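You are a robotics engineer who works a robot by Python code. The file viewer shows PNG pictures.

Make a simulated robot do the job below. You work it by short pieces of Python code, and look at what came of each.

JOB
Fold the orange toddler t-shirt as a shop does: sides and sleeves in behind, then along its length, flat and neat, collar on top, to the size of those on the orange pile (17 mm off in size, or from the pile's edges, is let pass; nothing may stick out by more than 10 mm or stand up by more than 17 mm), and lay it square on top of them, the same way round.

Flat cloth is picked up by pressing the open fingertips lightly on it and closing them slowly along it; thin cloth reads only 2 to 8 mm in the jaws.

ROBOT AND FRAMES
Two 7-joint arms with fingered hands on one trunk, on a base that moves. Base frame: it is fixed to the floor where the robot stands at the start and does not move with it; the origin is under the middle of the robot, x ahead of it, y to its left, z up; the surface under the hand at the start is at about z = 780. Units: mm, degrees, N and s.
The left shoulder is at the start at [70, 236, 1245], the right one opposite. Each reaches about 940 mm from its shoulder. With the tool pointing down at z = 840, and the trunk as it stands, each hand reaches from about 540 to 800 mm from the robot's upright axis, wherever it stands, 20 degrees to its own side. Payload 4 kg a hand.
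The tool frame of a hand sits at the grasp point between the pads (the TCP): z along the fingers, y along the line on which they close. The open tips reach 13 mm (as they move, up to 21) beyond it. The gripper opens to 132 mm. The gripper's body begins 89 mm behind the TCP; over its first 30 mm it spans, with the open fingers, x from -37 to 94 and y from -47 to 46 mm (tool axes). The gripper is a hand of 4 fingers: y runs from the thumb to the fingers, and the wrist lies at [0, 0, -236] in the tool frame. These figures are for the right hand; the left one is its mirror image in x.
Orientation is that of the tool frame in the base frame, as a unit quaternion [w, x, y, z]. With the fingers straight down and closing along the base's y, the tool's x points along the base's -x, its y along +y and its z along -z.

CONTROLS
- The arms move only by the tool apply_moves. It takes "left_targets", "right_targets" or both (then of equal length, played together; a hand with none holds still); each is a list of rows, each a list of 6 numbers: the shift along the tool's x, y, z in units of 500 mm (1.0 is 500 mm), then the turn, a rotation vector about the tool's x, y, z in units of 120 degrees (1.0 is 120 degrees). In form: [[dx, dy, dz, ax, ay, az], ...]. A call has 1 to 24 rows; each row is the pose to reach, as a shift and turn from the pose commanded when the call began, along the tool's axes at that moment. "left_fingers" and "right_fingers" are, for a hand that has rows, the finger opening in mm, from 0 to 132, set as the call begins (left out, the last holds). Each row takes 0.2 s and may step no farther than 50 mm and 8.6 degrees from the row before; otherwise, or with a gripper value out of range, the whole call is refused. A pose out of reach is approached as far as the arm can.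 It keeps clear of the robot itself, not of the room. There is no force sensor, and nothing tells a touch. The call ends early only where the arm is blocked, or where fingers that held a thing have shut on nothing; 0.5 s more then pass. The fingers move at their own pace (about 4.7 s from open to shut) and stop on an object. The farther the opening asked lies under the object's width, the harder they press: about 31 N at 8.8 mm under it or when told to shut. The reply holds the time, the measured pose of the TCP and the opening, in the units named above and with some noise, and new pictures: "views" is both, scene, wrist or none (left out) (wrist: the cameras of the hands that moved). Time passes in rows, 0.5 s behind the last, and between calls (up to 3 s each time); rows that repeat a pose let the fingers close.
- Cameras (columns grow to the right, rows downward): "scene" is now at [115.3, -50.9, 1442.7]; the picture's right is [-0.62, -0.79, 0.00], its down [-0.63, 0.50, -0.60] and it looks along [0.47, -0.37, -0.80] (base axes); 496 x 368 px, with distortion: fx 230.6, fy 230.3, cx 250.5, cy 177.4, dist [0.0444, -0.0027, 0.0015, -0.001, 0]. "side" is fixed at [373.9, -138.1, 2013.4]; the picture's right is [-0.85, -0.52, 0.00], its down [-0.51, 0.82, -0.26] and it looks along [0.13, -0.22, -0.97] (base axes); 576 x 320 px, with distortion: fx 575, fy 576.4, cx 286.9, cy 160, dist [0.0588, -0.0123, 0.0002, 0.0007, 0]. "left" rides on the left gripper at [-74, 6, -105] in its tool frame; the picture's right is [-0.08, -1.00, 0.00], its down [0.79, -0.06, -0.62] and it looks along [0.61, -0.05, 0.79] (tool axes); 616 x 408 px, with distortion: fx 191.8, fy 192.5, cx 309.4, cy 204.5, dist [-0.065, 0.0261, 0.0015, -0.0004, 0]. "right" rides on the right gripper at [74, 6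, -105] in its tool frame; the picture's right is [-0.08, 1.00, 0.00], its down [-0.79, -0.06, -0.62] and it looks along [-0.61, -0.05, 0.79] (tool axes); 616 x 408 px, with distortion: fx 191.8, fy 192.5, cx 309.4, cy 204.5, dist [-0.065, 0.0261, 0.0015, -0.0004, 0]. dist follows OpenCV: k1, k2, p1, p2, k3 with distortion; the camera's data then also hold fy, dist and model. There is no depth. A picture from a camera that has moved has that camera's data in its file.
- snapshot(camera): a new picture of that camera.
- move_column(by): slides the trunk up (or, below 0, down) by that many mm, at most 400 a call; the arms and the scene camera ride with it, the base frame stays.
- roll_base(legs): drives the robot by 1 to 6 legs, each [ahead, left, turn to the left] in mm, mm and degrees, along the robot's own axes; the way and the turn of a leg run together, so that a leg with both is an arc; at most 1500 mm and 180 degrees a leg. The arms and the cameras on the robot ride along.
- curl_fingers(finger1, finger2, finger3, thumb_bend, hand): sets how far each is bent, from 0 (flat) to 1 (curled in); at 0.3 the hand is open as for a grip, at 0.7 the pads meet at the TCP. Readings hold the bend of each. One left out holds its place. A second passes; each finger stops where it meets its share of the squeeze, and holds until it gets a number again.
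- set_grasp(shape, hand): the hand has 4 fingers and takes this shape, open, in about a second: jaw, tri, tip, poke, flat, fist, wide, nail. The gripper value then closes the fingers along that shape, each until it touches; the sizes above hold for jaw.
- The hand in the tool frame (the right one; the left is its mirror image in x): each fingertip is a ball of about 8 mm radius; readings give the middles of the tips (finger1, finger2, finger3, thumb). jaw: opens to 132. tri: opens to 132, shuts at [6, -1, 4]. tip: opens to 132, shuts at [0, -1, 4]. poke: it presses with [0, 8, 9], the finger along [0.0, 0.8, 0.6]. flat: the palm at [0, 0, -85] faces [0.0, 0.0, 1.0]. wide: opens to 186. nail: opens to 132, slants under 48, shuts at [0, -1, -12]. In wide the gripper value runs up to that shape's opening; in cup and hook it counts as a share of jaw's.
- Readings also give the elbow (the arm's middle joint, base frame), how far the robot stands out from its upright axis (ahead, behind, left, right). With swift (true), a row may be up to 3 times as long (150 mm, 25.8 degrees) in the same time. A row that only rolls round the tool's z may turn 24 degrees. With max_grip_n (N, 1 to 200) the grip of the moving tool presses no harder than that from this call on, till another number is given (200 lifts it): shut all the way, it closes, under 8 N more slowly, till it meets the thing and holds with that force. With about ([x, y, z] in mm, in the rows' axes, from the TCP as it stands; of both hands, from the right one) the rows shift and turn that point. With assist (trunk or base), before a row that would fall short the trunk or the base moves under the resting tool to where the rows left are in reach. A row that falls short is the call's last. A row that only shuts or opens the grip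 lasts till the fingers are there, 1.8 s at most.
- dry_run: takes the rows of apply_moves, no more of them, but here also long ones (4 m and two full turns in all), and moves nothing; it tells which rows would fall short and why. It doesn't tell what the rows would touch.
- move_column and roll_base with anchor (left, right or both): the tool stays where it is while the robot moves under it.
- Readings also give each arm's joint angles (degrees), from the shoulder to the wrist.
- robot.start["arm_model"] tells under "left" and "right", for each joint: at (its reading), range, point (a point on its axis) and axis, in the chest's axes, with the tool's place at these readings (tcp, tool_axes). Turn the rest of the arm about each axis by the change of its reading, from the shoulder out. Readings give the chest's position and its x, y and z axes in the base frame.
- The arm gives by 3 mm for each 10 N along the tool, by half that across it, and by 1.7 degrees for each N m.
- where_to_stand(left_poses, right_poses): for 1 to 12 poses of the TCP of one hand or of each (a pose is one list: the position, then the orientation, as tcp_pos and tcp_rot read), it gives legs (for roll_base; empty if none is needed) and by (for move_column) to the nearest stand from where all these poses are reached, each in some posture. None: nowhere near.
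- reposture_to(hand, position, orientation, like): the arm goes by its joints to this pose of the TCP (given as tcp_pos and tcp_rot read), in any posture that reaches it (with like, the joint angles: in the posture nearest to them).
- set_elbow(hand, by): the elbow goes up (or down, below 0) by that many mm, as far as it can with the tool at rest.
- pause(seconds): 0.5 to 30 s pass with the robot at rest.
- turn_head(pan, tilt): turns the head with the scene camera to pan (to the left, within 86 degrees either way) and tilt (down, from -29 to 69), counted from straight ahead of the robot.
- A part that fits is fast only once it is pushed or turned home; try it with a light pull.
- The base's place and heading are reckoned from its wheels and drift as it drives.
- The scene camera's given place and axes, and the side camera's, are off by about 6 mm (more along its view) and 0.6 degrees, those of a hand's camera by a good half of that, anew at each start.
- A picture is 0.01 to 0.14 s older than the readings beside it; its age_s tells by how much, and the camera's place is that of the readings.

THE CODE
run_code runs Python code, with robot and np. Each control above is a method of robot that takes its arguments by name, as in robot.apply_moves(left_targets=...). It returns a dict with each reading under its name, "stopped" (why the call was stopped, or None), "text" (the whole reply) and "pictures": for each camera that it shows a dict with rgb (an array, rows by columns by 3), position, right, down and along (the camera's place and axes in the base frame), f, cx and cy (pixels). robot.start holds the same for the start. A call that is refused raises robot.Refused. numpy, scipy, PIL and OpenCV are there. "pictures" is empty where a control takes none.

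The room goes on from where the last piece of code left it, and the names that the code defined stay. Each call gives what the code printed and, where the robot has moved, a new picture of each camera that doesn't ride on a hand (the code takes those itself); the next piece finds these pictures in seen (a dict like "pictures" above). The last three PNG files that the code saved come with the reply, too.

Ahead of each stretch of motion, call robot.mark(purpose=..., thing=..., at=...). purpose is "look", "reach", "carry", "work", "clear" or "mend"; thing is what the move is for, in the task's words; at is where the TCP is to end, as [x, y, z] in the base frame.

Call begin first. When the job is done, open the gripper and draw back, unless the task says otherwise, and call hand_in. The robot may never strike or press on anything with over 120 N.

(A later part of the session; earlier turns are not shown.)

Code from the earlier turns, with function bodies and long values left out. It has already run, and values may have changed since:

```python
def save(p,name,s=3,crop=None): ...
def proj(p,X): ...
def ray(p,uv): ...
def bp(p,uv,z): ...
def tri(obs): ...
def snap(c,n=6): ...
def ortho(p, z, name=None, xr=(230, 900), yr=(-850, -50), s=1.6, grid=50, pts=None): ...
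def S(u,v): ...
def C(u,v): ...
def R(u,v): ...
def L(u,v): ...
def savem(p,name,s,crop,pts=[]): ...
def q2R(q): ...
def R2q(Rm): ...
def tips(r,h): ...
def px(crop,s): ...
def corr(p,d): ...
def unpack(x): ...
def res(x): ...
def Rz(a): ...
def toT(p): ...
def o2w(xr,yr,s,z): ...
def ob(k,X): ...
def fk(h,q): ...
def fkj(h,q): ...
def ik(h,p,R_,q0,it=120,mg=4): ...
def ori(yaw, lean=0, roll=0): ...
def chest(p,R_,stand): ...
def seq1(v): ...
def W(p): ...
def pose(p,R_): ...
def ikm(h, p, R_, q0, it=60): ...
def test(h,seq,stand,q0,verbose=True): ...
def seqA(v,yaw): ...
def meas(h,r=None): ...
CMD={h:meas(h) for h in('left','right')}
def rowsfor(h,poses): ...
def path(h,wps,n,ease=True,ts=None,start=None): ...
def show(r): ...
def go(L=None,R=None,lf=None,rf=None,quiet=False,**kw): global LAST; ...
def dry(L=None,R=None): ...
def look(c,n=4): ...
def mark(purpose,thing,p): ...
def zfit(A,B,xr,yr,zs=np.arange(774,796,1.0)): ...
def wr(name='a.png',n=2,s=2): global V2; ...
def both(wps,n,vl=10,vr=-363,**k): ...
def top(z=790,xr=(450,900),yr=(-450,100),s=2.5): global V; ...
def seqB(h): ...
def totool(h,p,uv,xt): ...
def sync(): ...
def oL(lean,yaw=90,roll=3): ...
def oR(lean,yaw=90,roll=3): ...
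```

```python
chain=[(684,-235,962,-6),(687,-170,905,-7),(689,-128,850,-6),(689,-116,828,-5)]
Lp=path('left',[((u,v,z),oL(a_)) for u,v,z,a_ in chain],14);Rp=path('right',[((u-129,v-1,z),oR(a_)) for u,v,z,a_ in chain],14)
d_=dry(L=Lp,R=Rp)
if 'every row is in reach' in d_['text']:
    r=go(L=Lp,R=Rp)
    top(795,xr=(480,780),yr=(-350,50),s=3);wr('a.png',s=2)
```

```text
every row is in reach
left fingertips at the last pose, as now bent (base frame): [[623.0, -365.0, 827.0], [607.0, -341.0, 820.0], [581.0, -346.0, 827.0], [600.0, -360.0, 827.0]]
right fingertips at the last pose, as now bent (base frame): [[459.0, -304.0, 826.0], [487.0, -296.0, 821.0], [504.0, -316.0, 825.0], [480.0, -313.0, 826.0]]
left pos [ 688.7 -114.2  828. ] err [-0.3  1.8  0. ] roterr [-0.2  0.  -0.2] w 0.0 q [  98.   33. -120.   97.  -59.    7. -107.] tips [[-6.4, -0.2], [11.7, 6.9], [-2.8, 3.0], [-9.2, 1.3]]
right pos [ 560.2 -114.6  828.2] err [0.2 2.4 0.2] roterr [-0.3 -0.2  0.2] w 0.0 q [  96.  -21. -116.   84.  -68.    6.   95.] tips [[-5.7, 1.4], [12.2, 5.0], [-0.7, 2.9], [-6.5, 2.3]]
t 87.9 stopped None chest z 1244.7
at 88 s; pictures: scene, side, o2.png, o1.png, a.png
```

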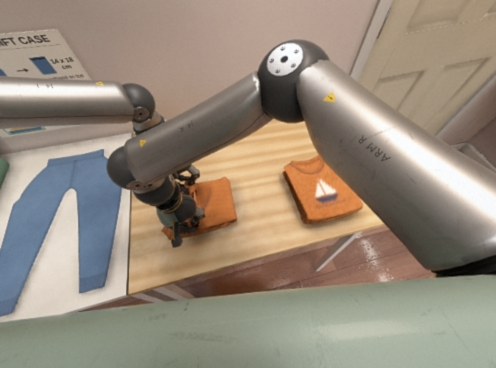

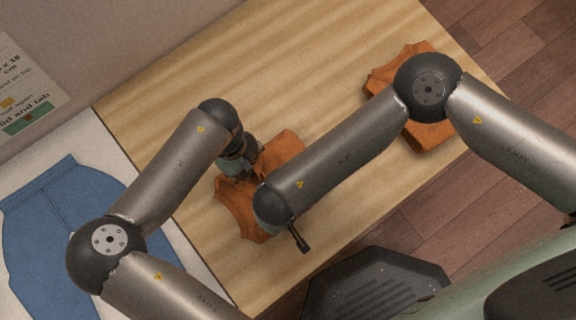

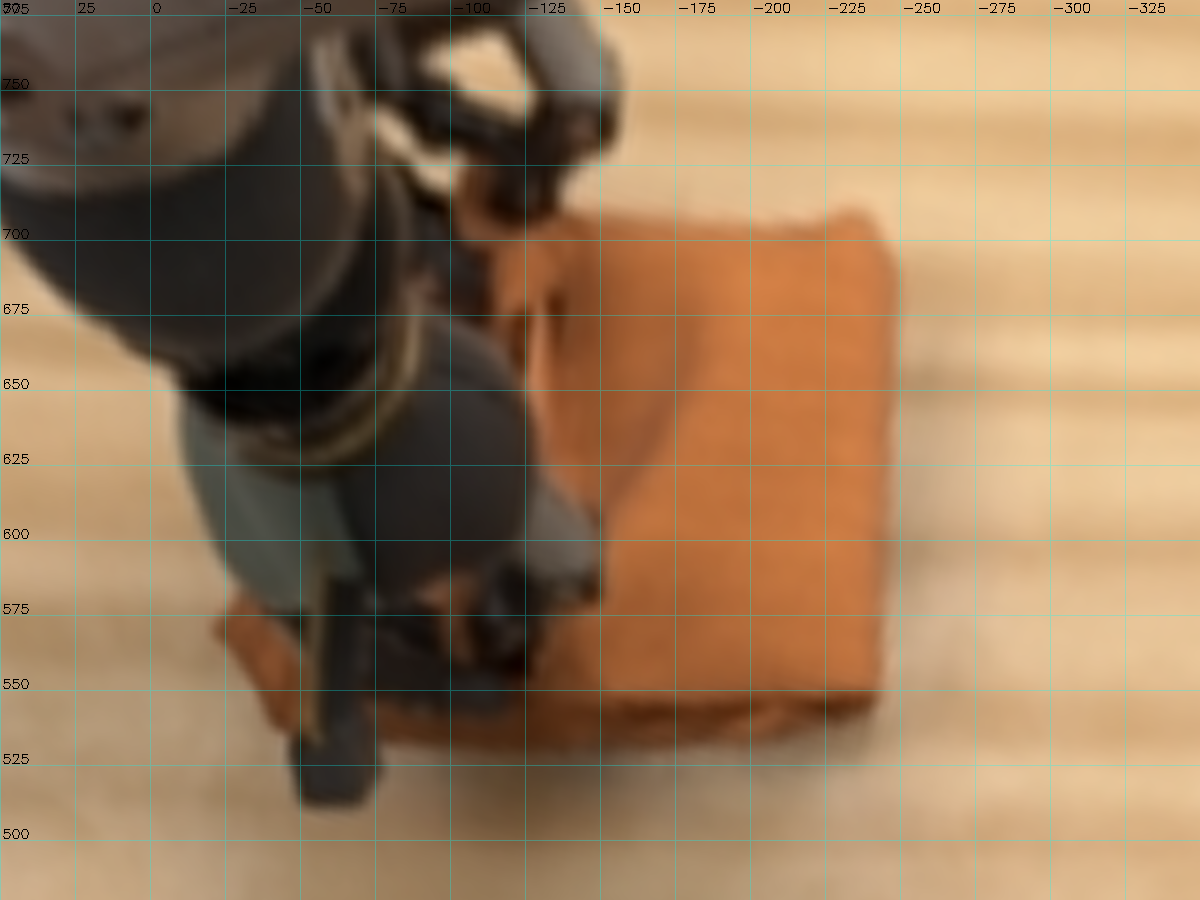

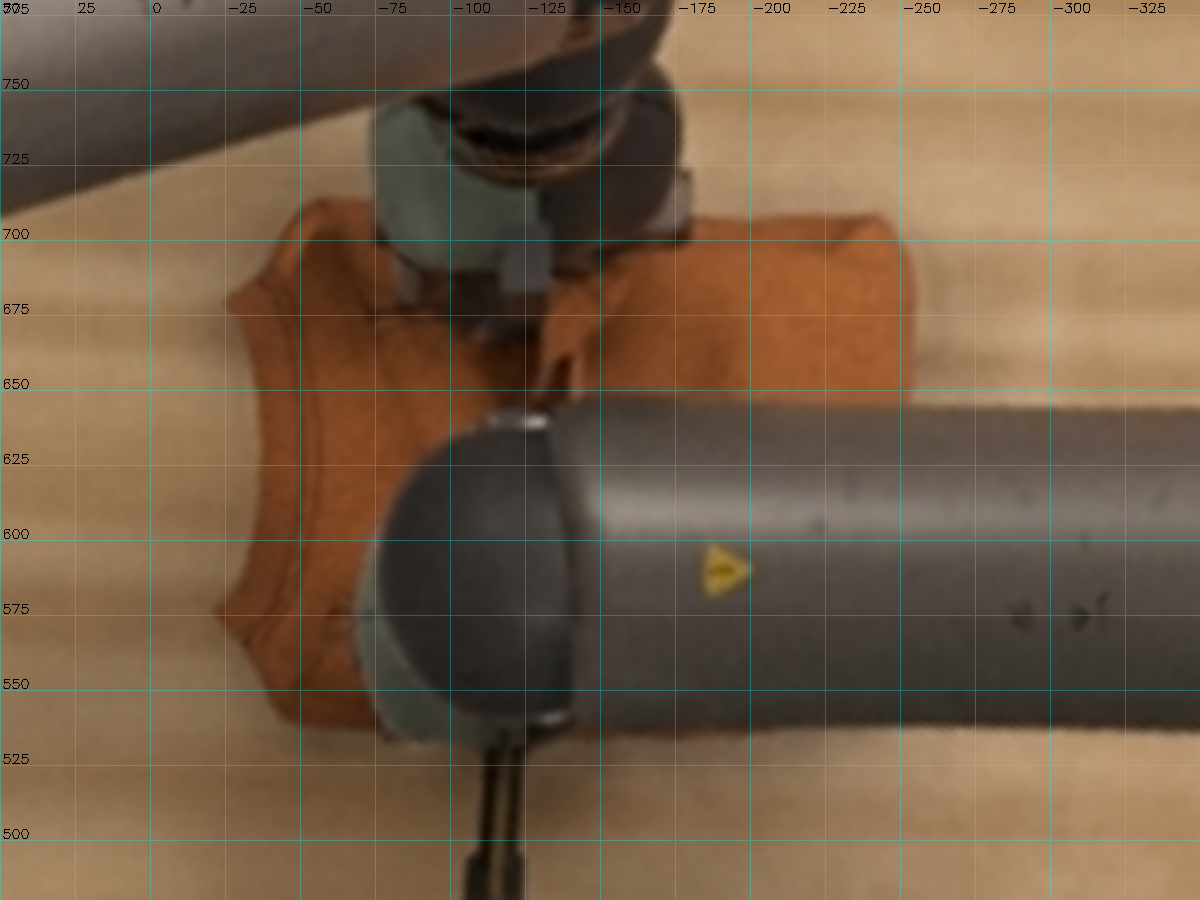

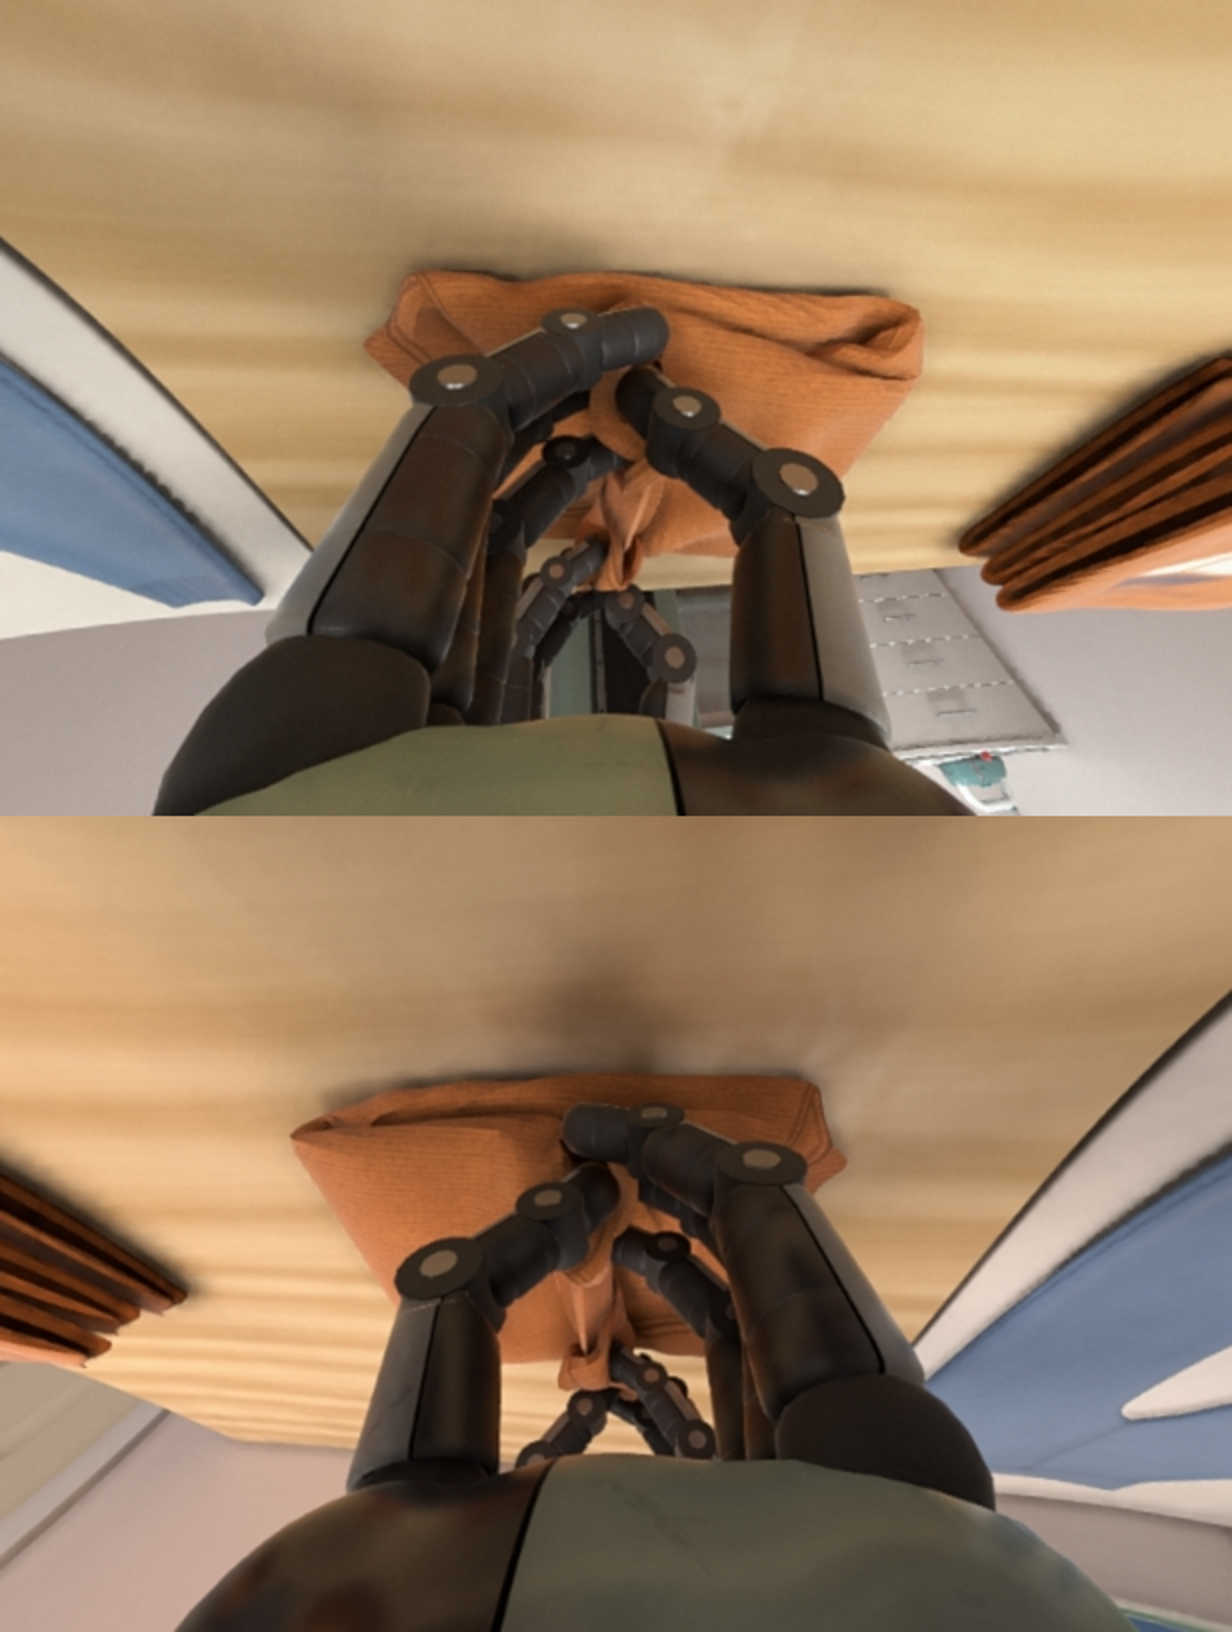

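```python
L1=path('left',[((686,-104,822),oL(-4))],3);R1=path('right',[((557,-105,822),oR(-4))],3)
chain=[(686,-102,822,-3),(686,-88,821,0),(686,-58,820,3),(686,-62,845,4),(684,-130,900,6)]
ts=np.array([0,0.14,0.32,0.58,0.72,1])
Lp=path('left',[((u,v,z),oL(a_)) for u,v,z,a_ in chain],18,ts=ts,ease=False,start=L1[-1]);Rp=path('right',[((u-129,v-1,z),oR(a_)) for u,v,z,a_ in chain],18,ts=ts,ease=False,start=R1[-1])
d_=dry(L=L1+Lp,R=R1+Rp)
if 'every row is in reach' in d_['text']:
    r=go(L=L1,R=R1,quiet=True)
    mark('clear','orange t-shirt',(620,-130,900))
    r=go(L=Lp,R=Rp,lf=28,rf=28)
    top(800,xr=(480,780),yr=(-350,50),s=3);wr('a.png',s=2)
```

```text
every row is in reach
left fingertips at the last pose, as now bent (base frame): [[613.0, -376.0, 898.0], [597.0, -351.0, 894.0], [571.0, -357.0, 898.0], [590.0, -371.0, 897.0]]
right fingertips at the last pose, as now bent (base frame): [[449.0, -315.0, 897.0], [478.0, -306.0, 895.0], [494.0, -327.0, 897.0], [471.0, -324.0, 897.0]]
left pos [ 683.3 -129.9  900.2] err [-0.7  0.1  0.2] roterr [-0.1 -0.2 -0.1] w 28.3 q [ 105.   24. -118.   97.  -73.   13.  -99.] tips [[21.4, 5.2], [22.3, 5.0], [22.2, 4.5], [-24.2, 3.6]]
right pos [ 554.9 -130.7  899.6] err [-0.1  0.3 -0.4] roterr [-0.2 -0.  -0. ] w 28.6 q [ 101.   -6. -106.  101.  -65.    3.   97.] tips [[21.8, 4.8], [22.3, 4.7], [21.9, 5.5], [-24.5, 3.5]]
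t 93.5 stopped None chest z 1244.9
at 93 s; pictures: scene, side, o2.png, o1.png, a.png
```

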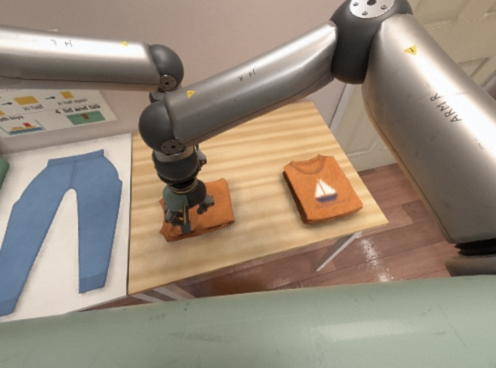

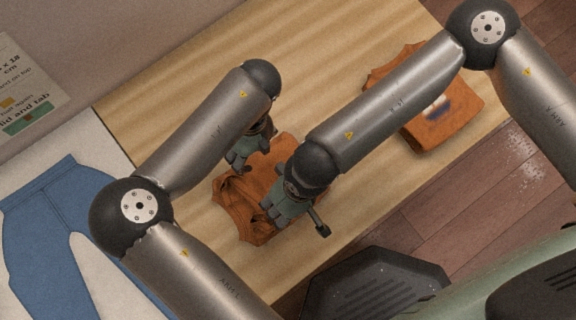

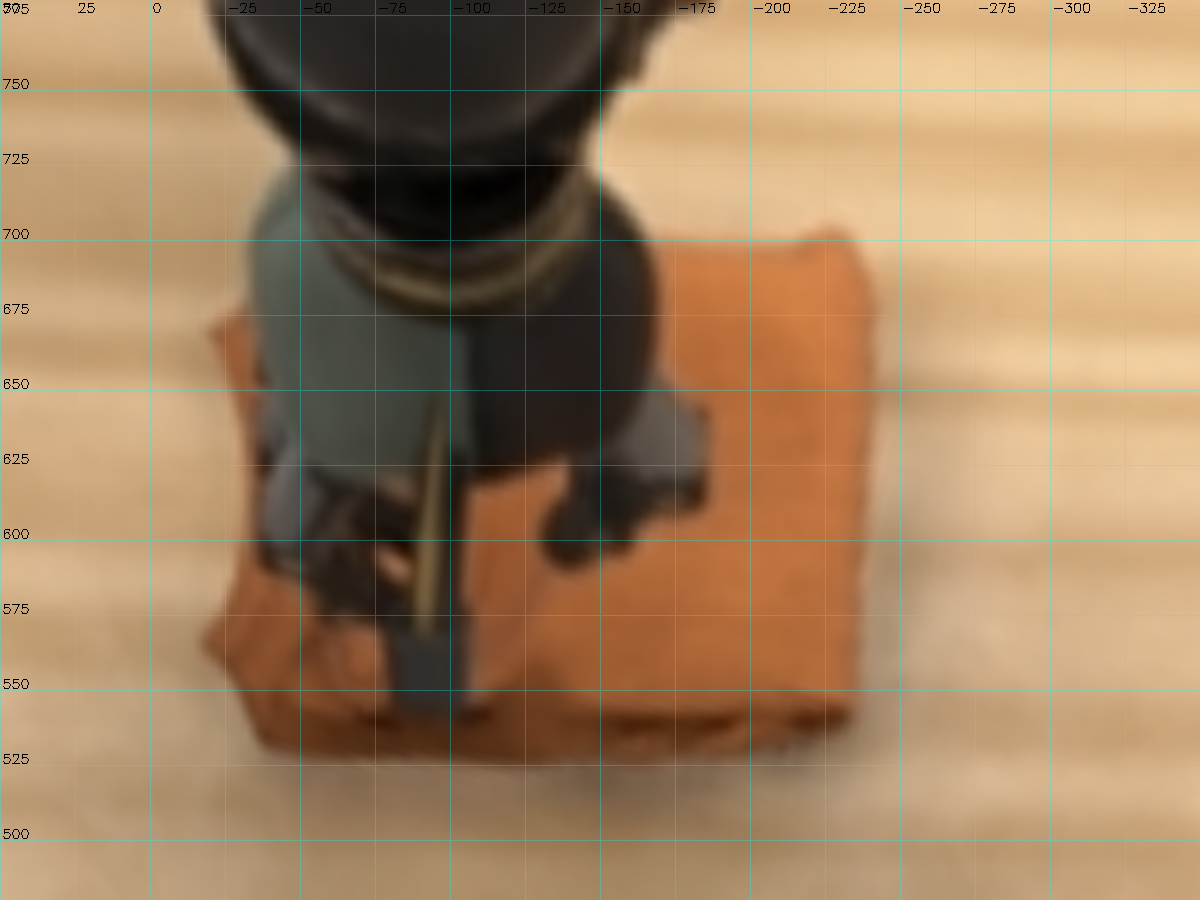

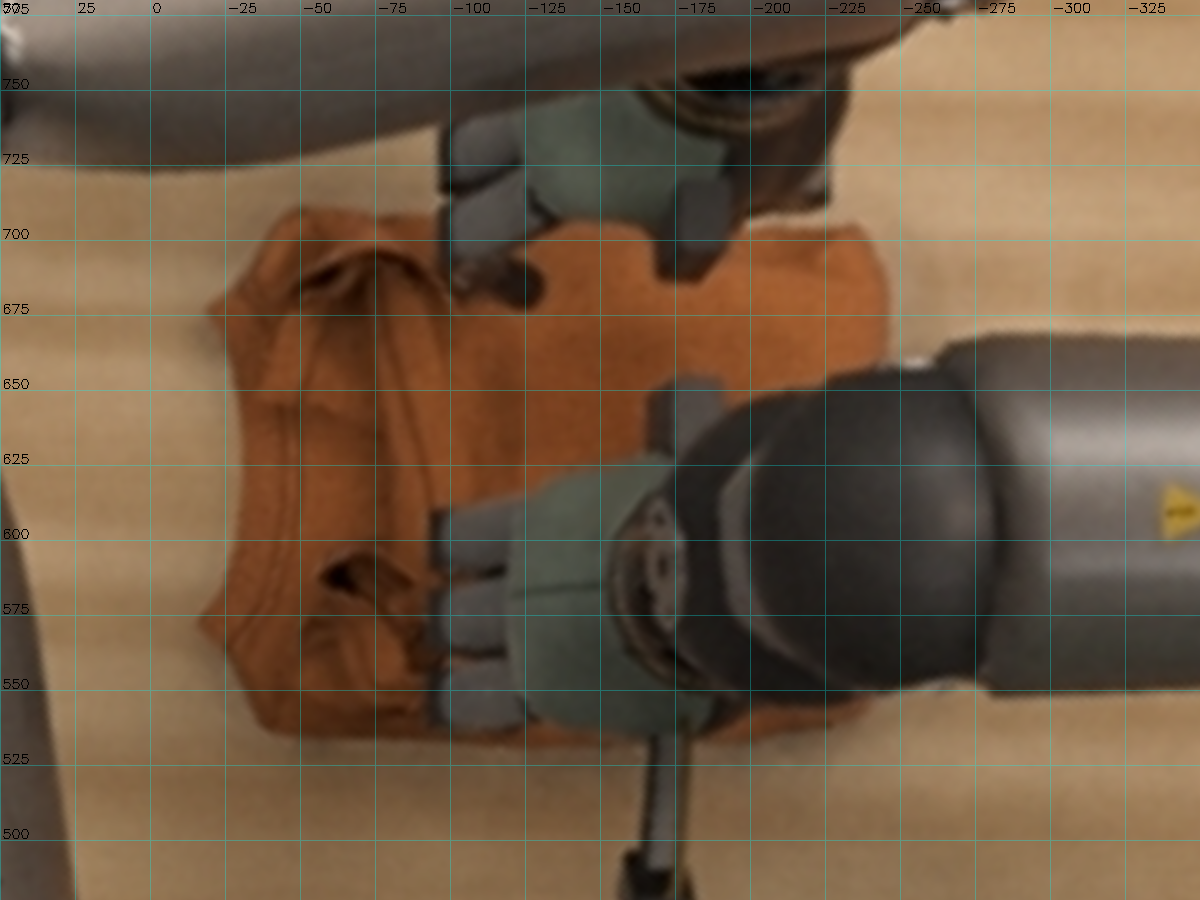

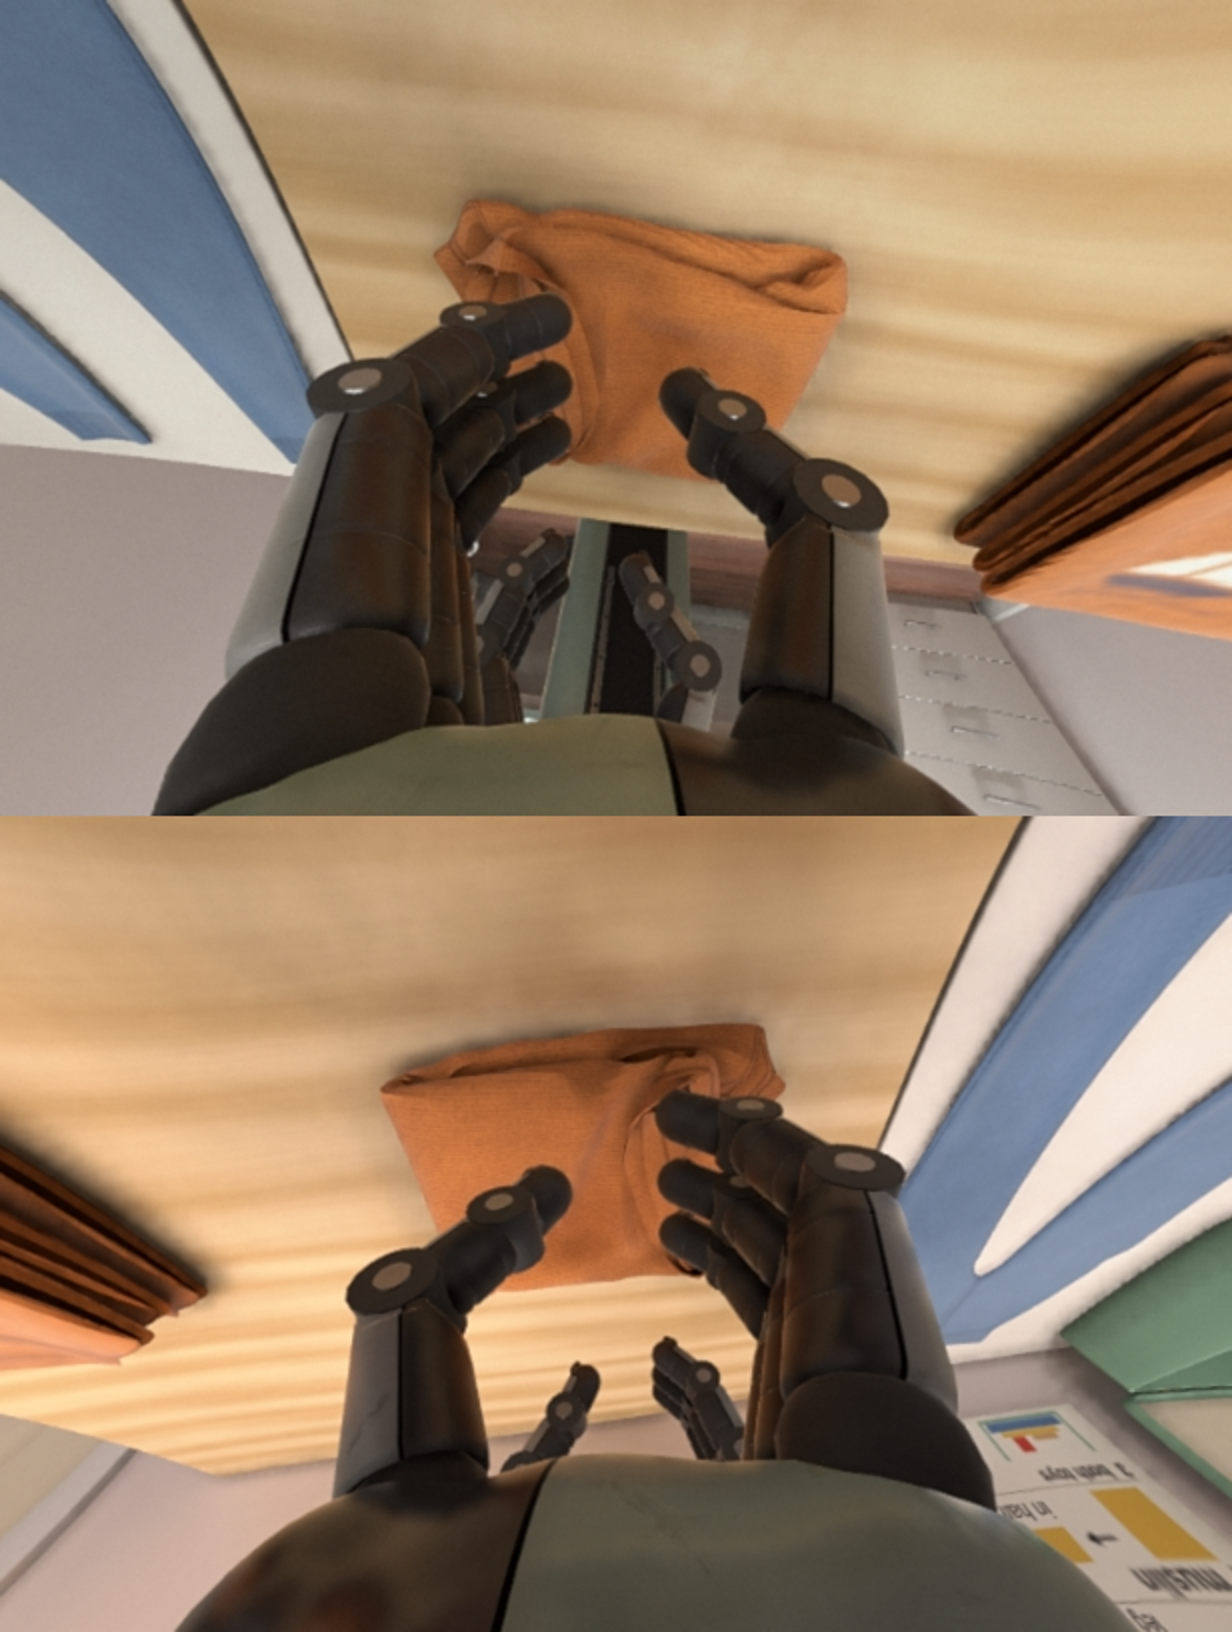

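```python
V2={c:look(c,6) for c in('left','right')};V={c:look(c,10) for c in('scene','side')}
savem(V['side'],'a.png',9,(200,120,320,255))
savem(V2['left'],'b.png',6,(205,85,435,250))
savem(V2['right'],'c.png',6,(180,90,410,250))
```

```text
at 93 s; pictures: a.png, b.png, c.png
```

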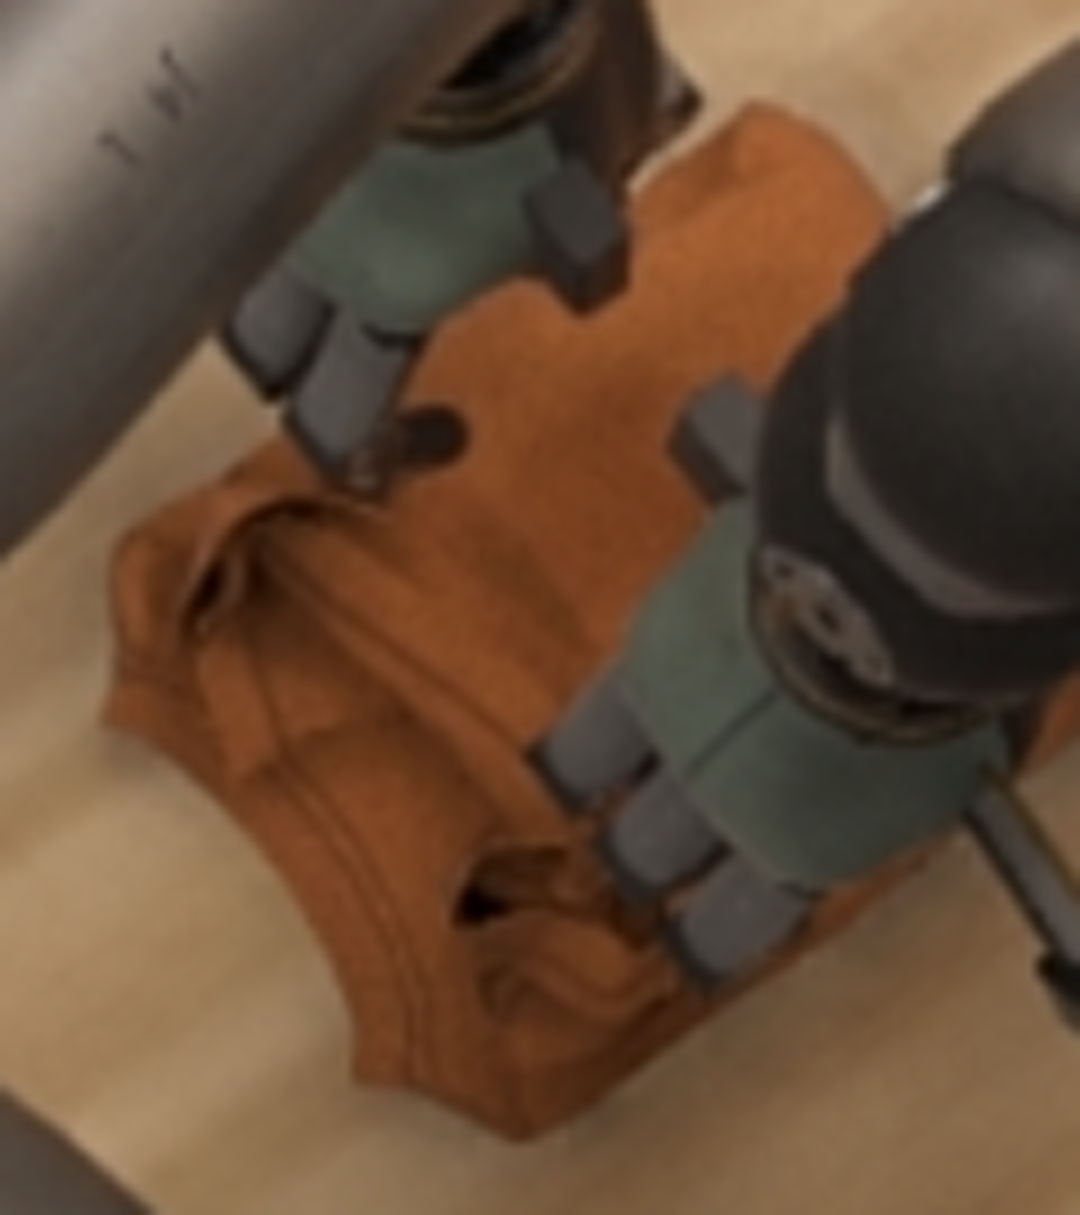

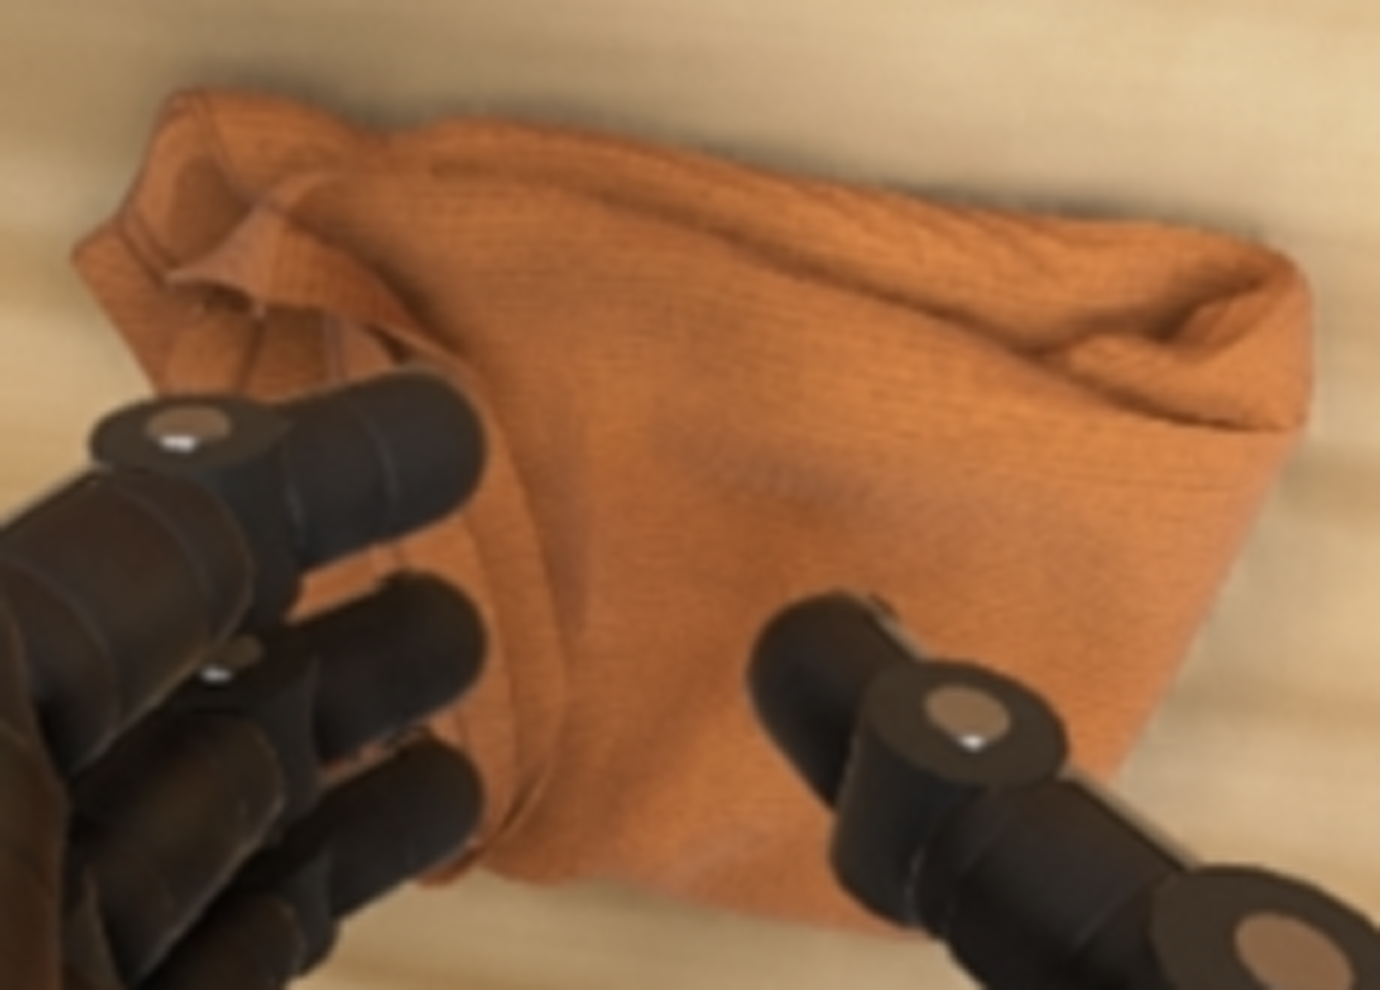

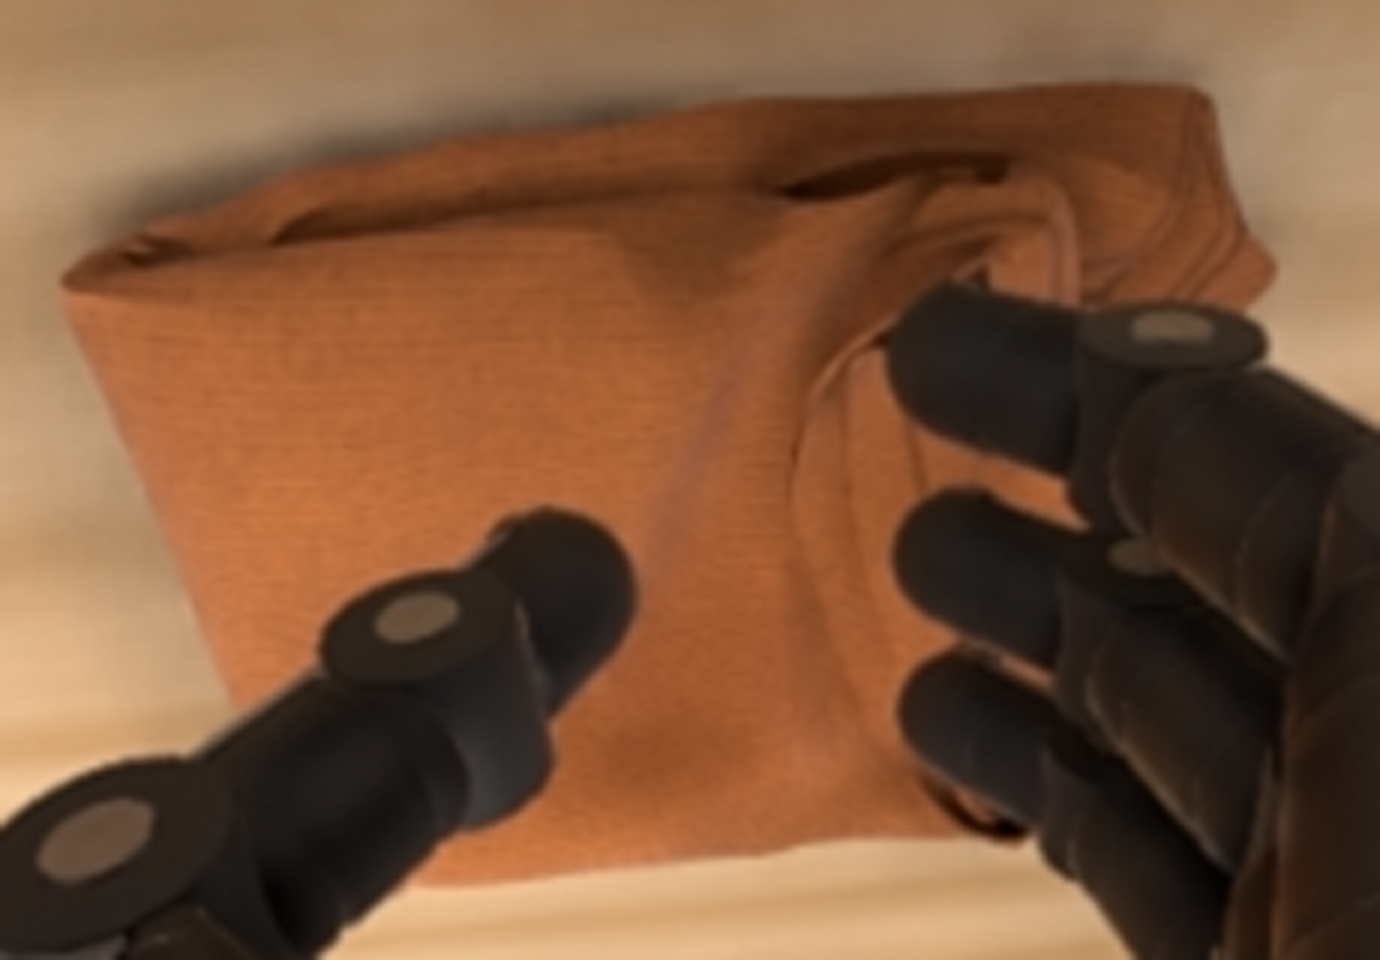

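```python
rc=px((180,90),6);lb=px((205,85),6);sd=px((200,120),9)
def uz(p,uv,q,X):
    d=ray(p,uv)[0];c1=p['position'];c2=q['position'];e=np.array(X)-c2
    t=np.linalg.solve(np.array([[d[0],-e[0]],[d[2],-e[2]]]),(c2-c1)[[0,2]]);return (c1+d*t[0]).round(1)
print('near top edge',uz(V2['right'],rc(450,230),V['scene'],(543,-175,800)),uz(V2['right'],rc(65,290),V['scene'],(545,-232,800)))
print('far top edge',uz(V2['left'],lb(1300,428),V['scene'],(703,-228,800)),uz(V2['left'],lb(900,305),V['scene'],(697,-190,800)))
print('far hem tip',tri([(V2['left'],lb(168,277)),(V['side'],sd(182,632))]))
print('far fold corner',tri([(V2['left'],lb(1300,428)),(V['side'],sd(755,102))]),tri([(V2['left'],lb(1300,428)),(V2['right'],rc(415,885))]))
print('near fold corner',tri([(V2['right'],rc(62,290)),(V2['left'],lb(935,938))]))
# lapel edge: intersect the two hand cameras' views of the same curve
for z in(805,815,825,835):
    A=bp(V2['left'],[lb(*x) for x in[(340,312),(430,340),(490,405),(540,540),(562,690),(545,780),(500,840)]],z)[:,:2].round().tolist()
    B=bp(V2['right'],[rc(*x) for x in[(890,325),(820,385),(793,490),(815,610),(860,715),(920,785)]],z)[:,:2].round().tolist()
    C_=bp(V['side'],[sd(*x) for x in[(310,500),(380,545),(450,605),(520,665),(590,725)]],z)[:,:2].round().tolist()
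    print(z,A,B,C_,sep='\n  ')
```

```text
near top edge [ 547.8 -175.7  789. ] [ 548.3 -244.4  792.3]
far top edge [ 685.3 -228.1  826. ] [ 690.6 -165.2  809.5]
far hem tip (array([681.8, -44.4, 813.1]), [2.7, 2.7])
far fold corner (array([ 692.3, -224.8,  839.5]), [3.9, 3.9]) (array([ 685.1, -222. ,  823.2]), [6.7, 6.7])
near fold corner (array([ 538.9, -218. ,  818.6]), [11.8, 11.8])
805
  [[677.0, -69.0], [673.0, -85.0], [662.0, -96.0], [634.0, -106.0], [597.0, -112.0], [569.0, -109.0], [546.0, -98.0]]
  [[568.0, -99.0], [579.0, -112.0], [601.0, -119.0], [631.0, -116.0], [663.0, -107.0], [690.0, -93.0]]
  [[689.0, -90.0], [670.0, -97.0], [648.0, -101.0], [626.0, -105.0], [605.0, -110.0]]
815
  [[681.0, -73.0], [678.0, -88.0], [667.0, -98.0], [641.0, -108.0], [605.0, -113.0], [578.0, -110.0], [557.0, -100.0]]
  [[564.0, -101.0], [574.0, -114.0], [594.0, -120.0], [623.0, -117.0], [654.0, -109.0], [679.0, -95.0]]
  [[687.0, -89.0], [668.0, -96.0], [646.0, -100.0], [625.0, -105.0], [603.0, -109.0]]
825
  [[685.0, -76.0], [682.0, -91.0], [672.0, -100.0], [647.0, -109.0], [613.0, -114.0], [588.0, -112.0], [568.0, -102.0]]
  [[559.0, -103.0], [569.0, -115.0], [588.0, -121.0], [616.0, -118.0], [645.0, -110.0], [668.0, -97.0]]
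  [[684.0, -88.0], [666.0, -95.0], [644.0, -99.0], [623.0, -104.0], [601.0, -108.0]]
835
  [[690.0, -80.0], [687.0, -93.0], [677.0, -102.0], [654.0, -111.0], [622.0, -116.0], [598.0, -113.0], [579.0, -104.0]]
  [[555.0, -105.0], [564.0, -116.0], [582.0, -121.0], [608.0, -119.0], [635.0, -111.0], [658.0, -99.0]]
  [[682.0, -88.0], [663.0, -94.0], [642.0, -98.0], [621.0, -103.0], [600.0, -107.0]]
at 93 s; pictures: none, as the robot has not moved
```

```python
def bythumb(p,R_,tip=(0,-44,3.5)): return (np.array(p,float)-R_@np.array(tip),R_)
Om=ori(90,22)
mark('mend','orange t-shirt: turn the doubled hem flat',bythumb((612,-48,806),Om)[0])
La=path('left',[((660,-125,895),ori(90,12)),bythumb((616,-141,845),Om),bythumb((612,-139,809),Om)],14,ts=np.array([0,0.35,0.72,1]))
Ra=path('right',[((552,-270,900),oR(12)),((552,-300,900),oR(15))],14,ts=np.array([0,0.55,1]))
Lb=path('left',[bythumb((612,-88,808),Om),bythumb((612,-50,806),Om)],10,start=La[-1])
d_=dry(L=La+Lb,R=Ra+[Ra[-1]]*10)
if 'every row is in reach' in d_['text']:
    r=go(L=La,R=Ra,lf=70)
    wr('a.png',s=2)
```

```text
every row is in reach
left fingertips at the last pose, as now bent (base frame): [[598.0, -213.0, 829.0], [576.0, -205.0, 829.0], [555.0, -196.0, 829.0], [561.0, -245.0, 813.0]]
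right fingertips at the last pose, as now bent (base frame): [[397.0, -445.0, 899.0], [418.0, -454.0, 901.0], [440.0, -462.0, 901.0], [403.0, -496.0, 891.0]]
left pos [611.4 -98.8 829. ] err [-0.6  0.7  0.3] roterr [ 0.  -0.1 -0.1] w 69.1 q [ 102.   10. -130.  104.  -72.    7.  -81.] tips [[42.0, 6.7], [42.6, 5.1], [42.7, 4.4], [-43.5, 4.1]]
right pos [ 551.9 -299.3  900.1] err [-0.1  0.7  0.1] roterr [-0.3 -0.1  0.2] w 28.6 q [ 101.   30. -111.  121.  -57.   -0.   80.] tips [[21.8, 4.8], [22.3, 4.7], [21.9, 5.5], [-24.5, 3.5]]
t 97.4 stopped None chest z 1244.0
at 97 s; pictures: scene, side, a.png
```

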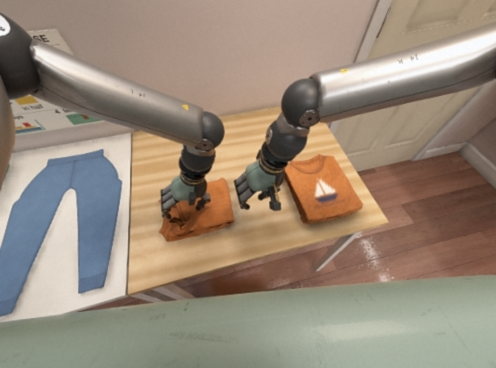

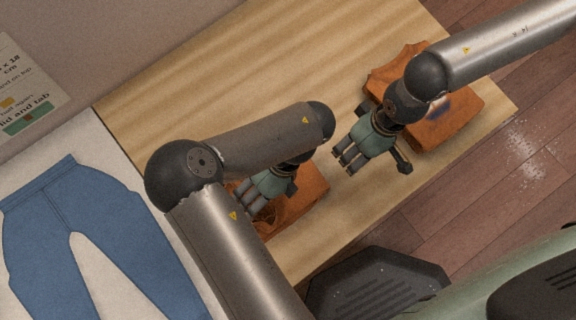

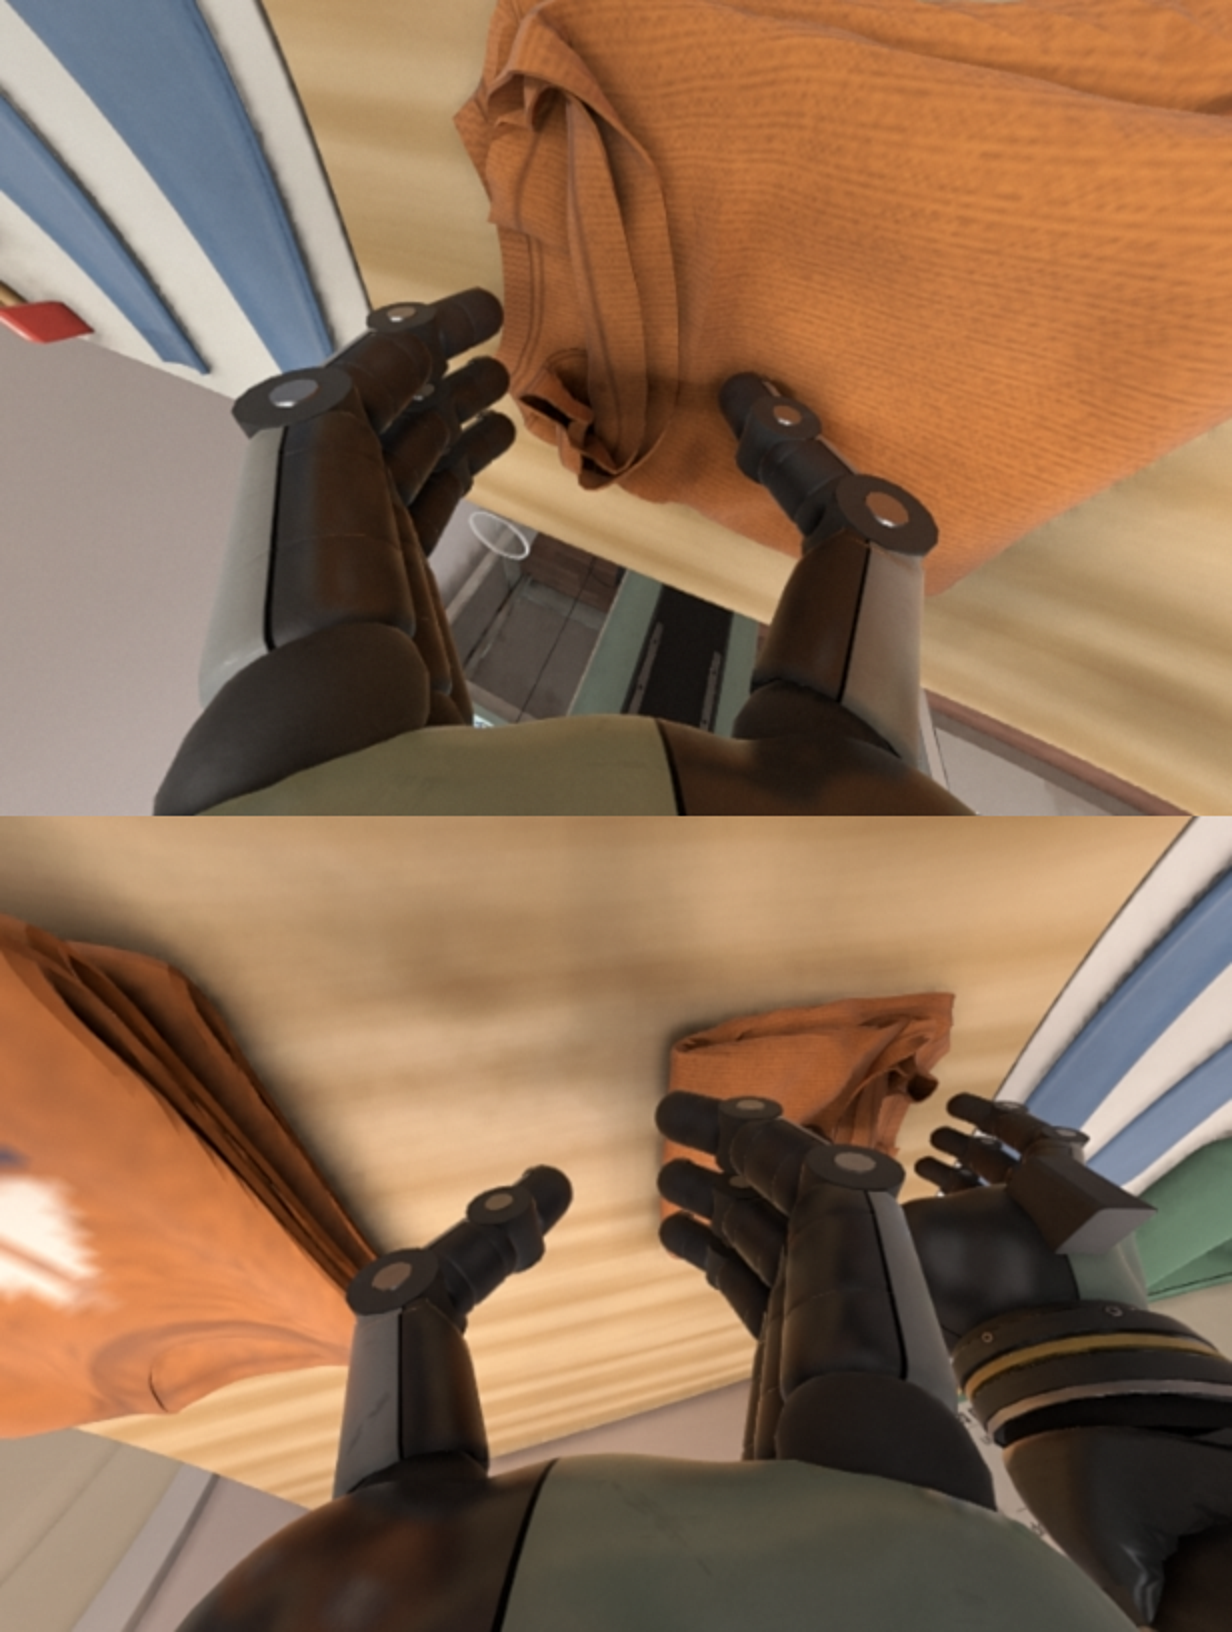

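```python
Lb=path('left',[bythumb((612,-90,809),Om),bythumb((612,-55,806),Om)],10)
r=go(L=Lb)
wr('a.png',s=2);top(800,xr=(480,780),yr=(-350,50),s=3)
```

```text
left pos [611.4 -15.1 825.5] err [-0.6  0.5 -0.2] roterr [ 0.1  0.1 -0.2] w 69.3 q [ 105.   22. -136.  112.  -70.    1.  -86.] tips [[42.0, 6.7], [42.6, 5.1], [42.7, 4.4], [-43.5, 4.1]]
right pos [ 552.1 -299.1  899.4] err [ 0.1  0.9 -0.6] roterr [-0.3 -0.1  0.2] w 28.6 q [ 101.   29. -111.  121.  -57.   -1.   80.] tips [[21.8, 4.8], [22.3, 4.7], [21.9, 5.5], [-24.5, 3.5]]
t 99.9 stopped None chest z 1245.0
at 100 s; pictures: scene, side, a.png, o2.png, o1.png
```

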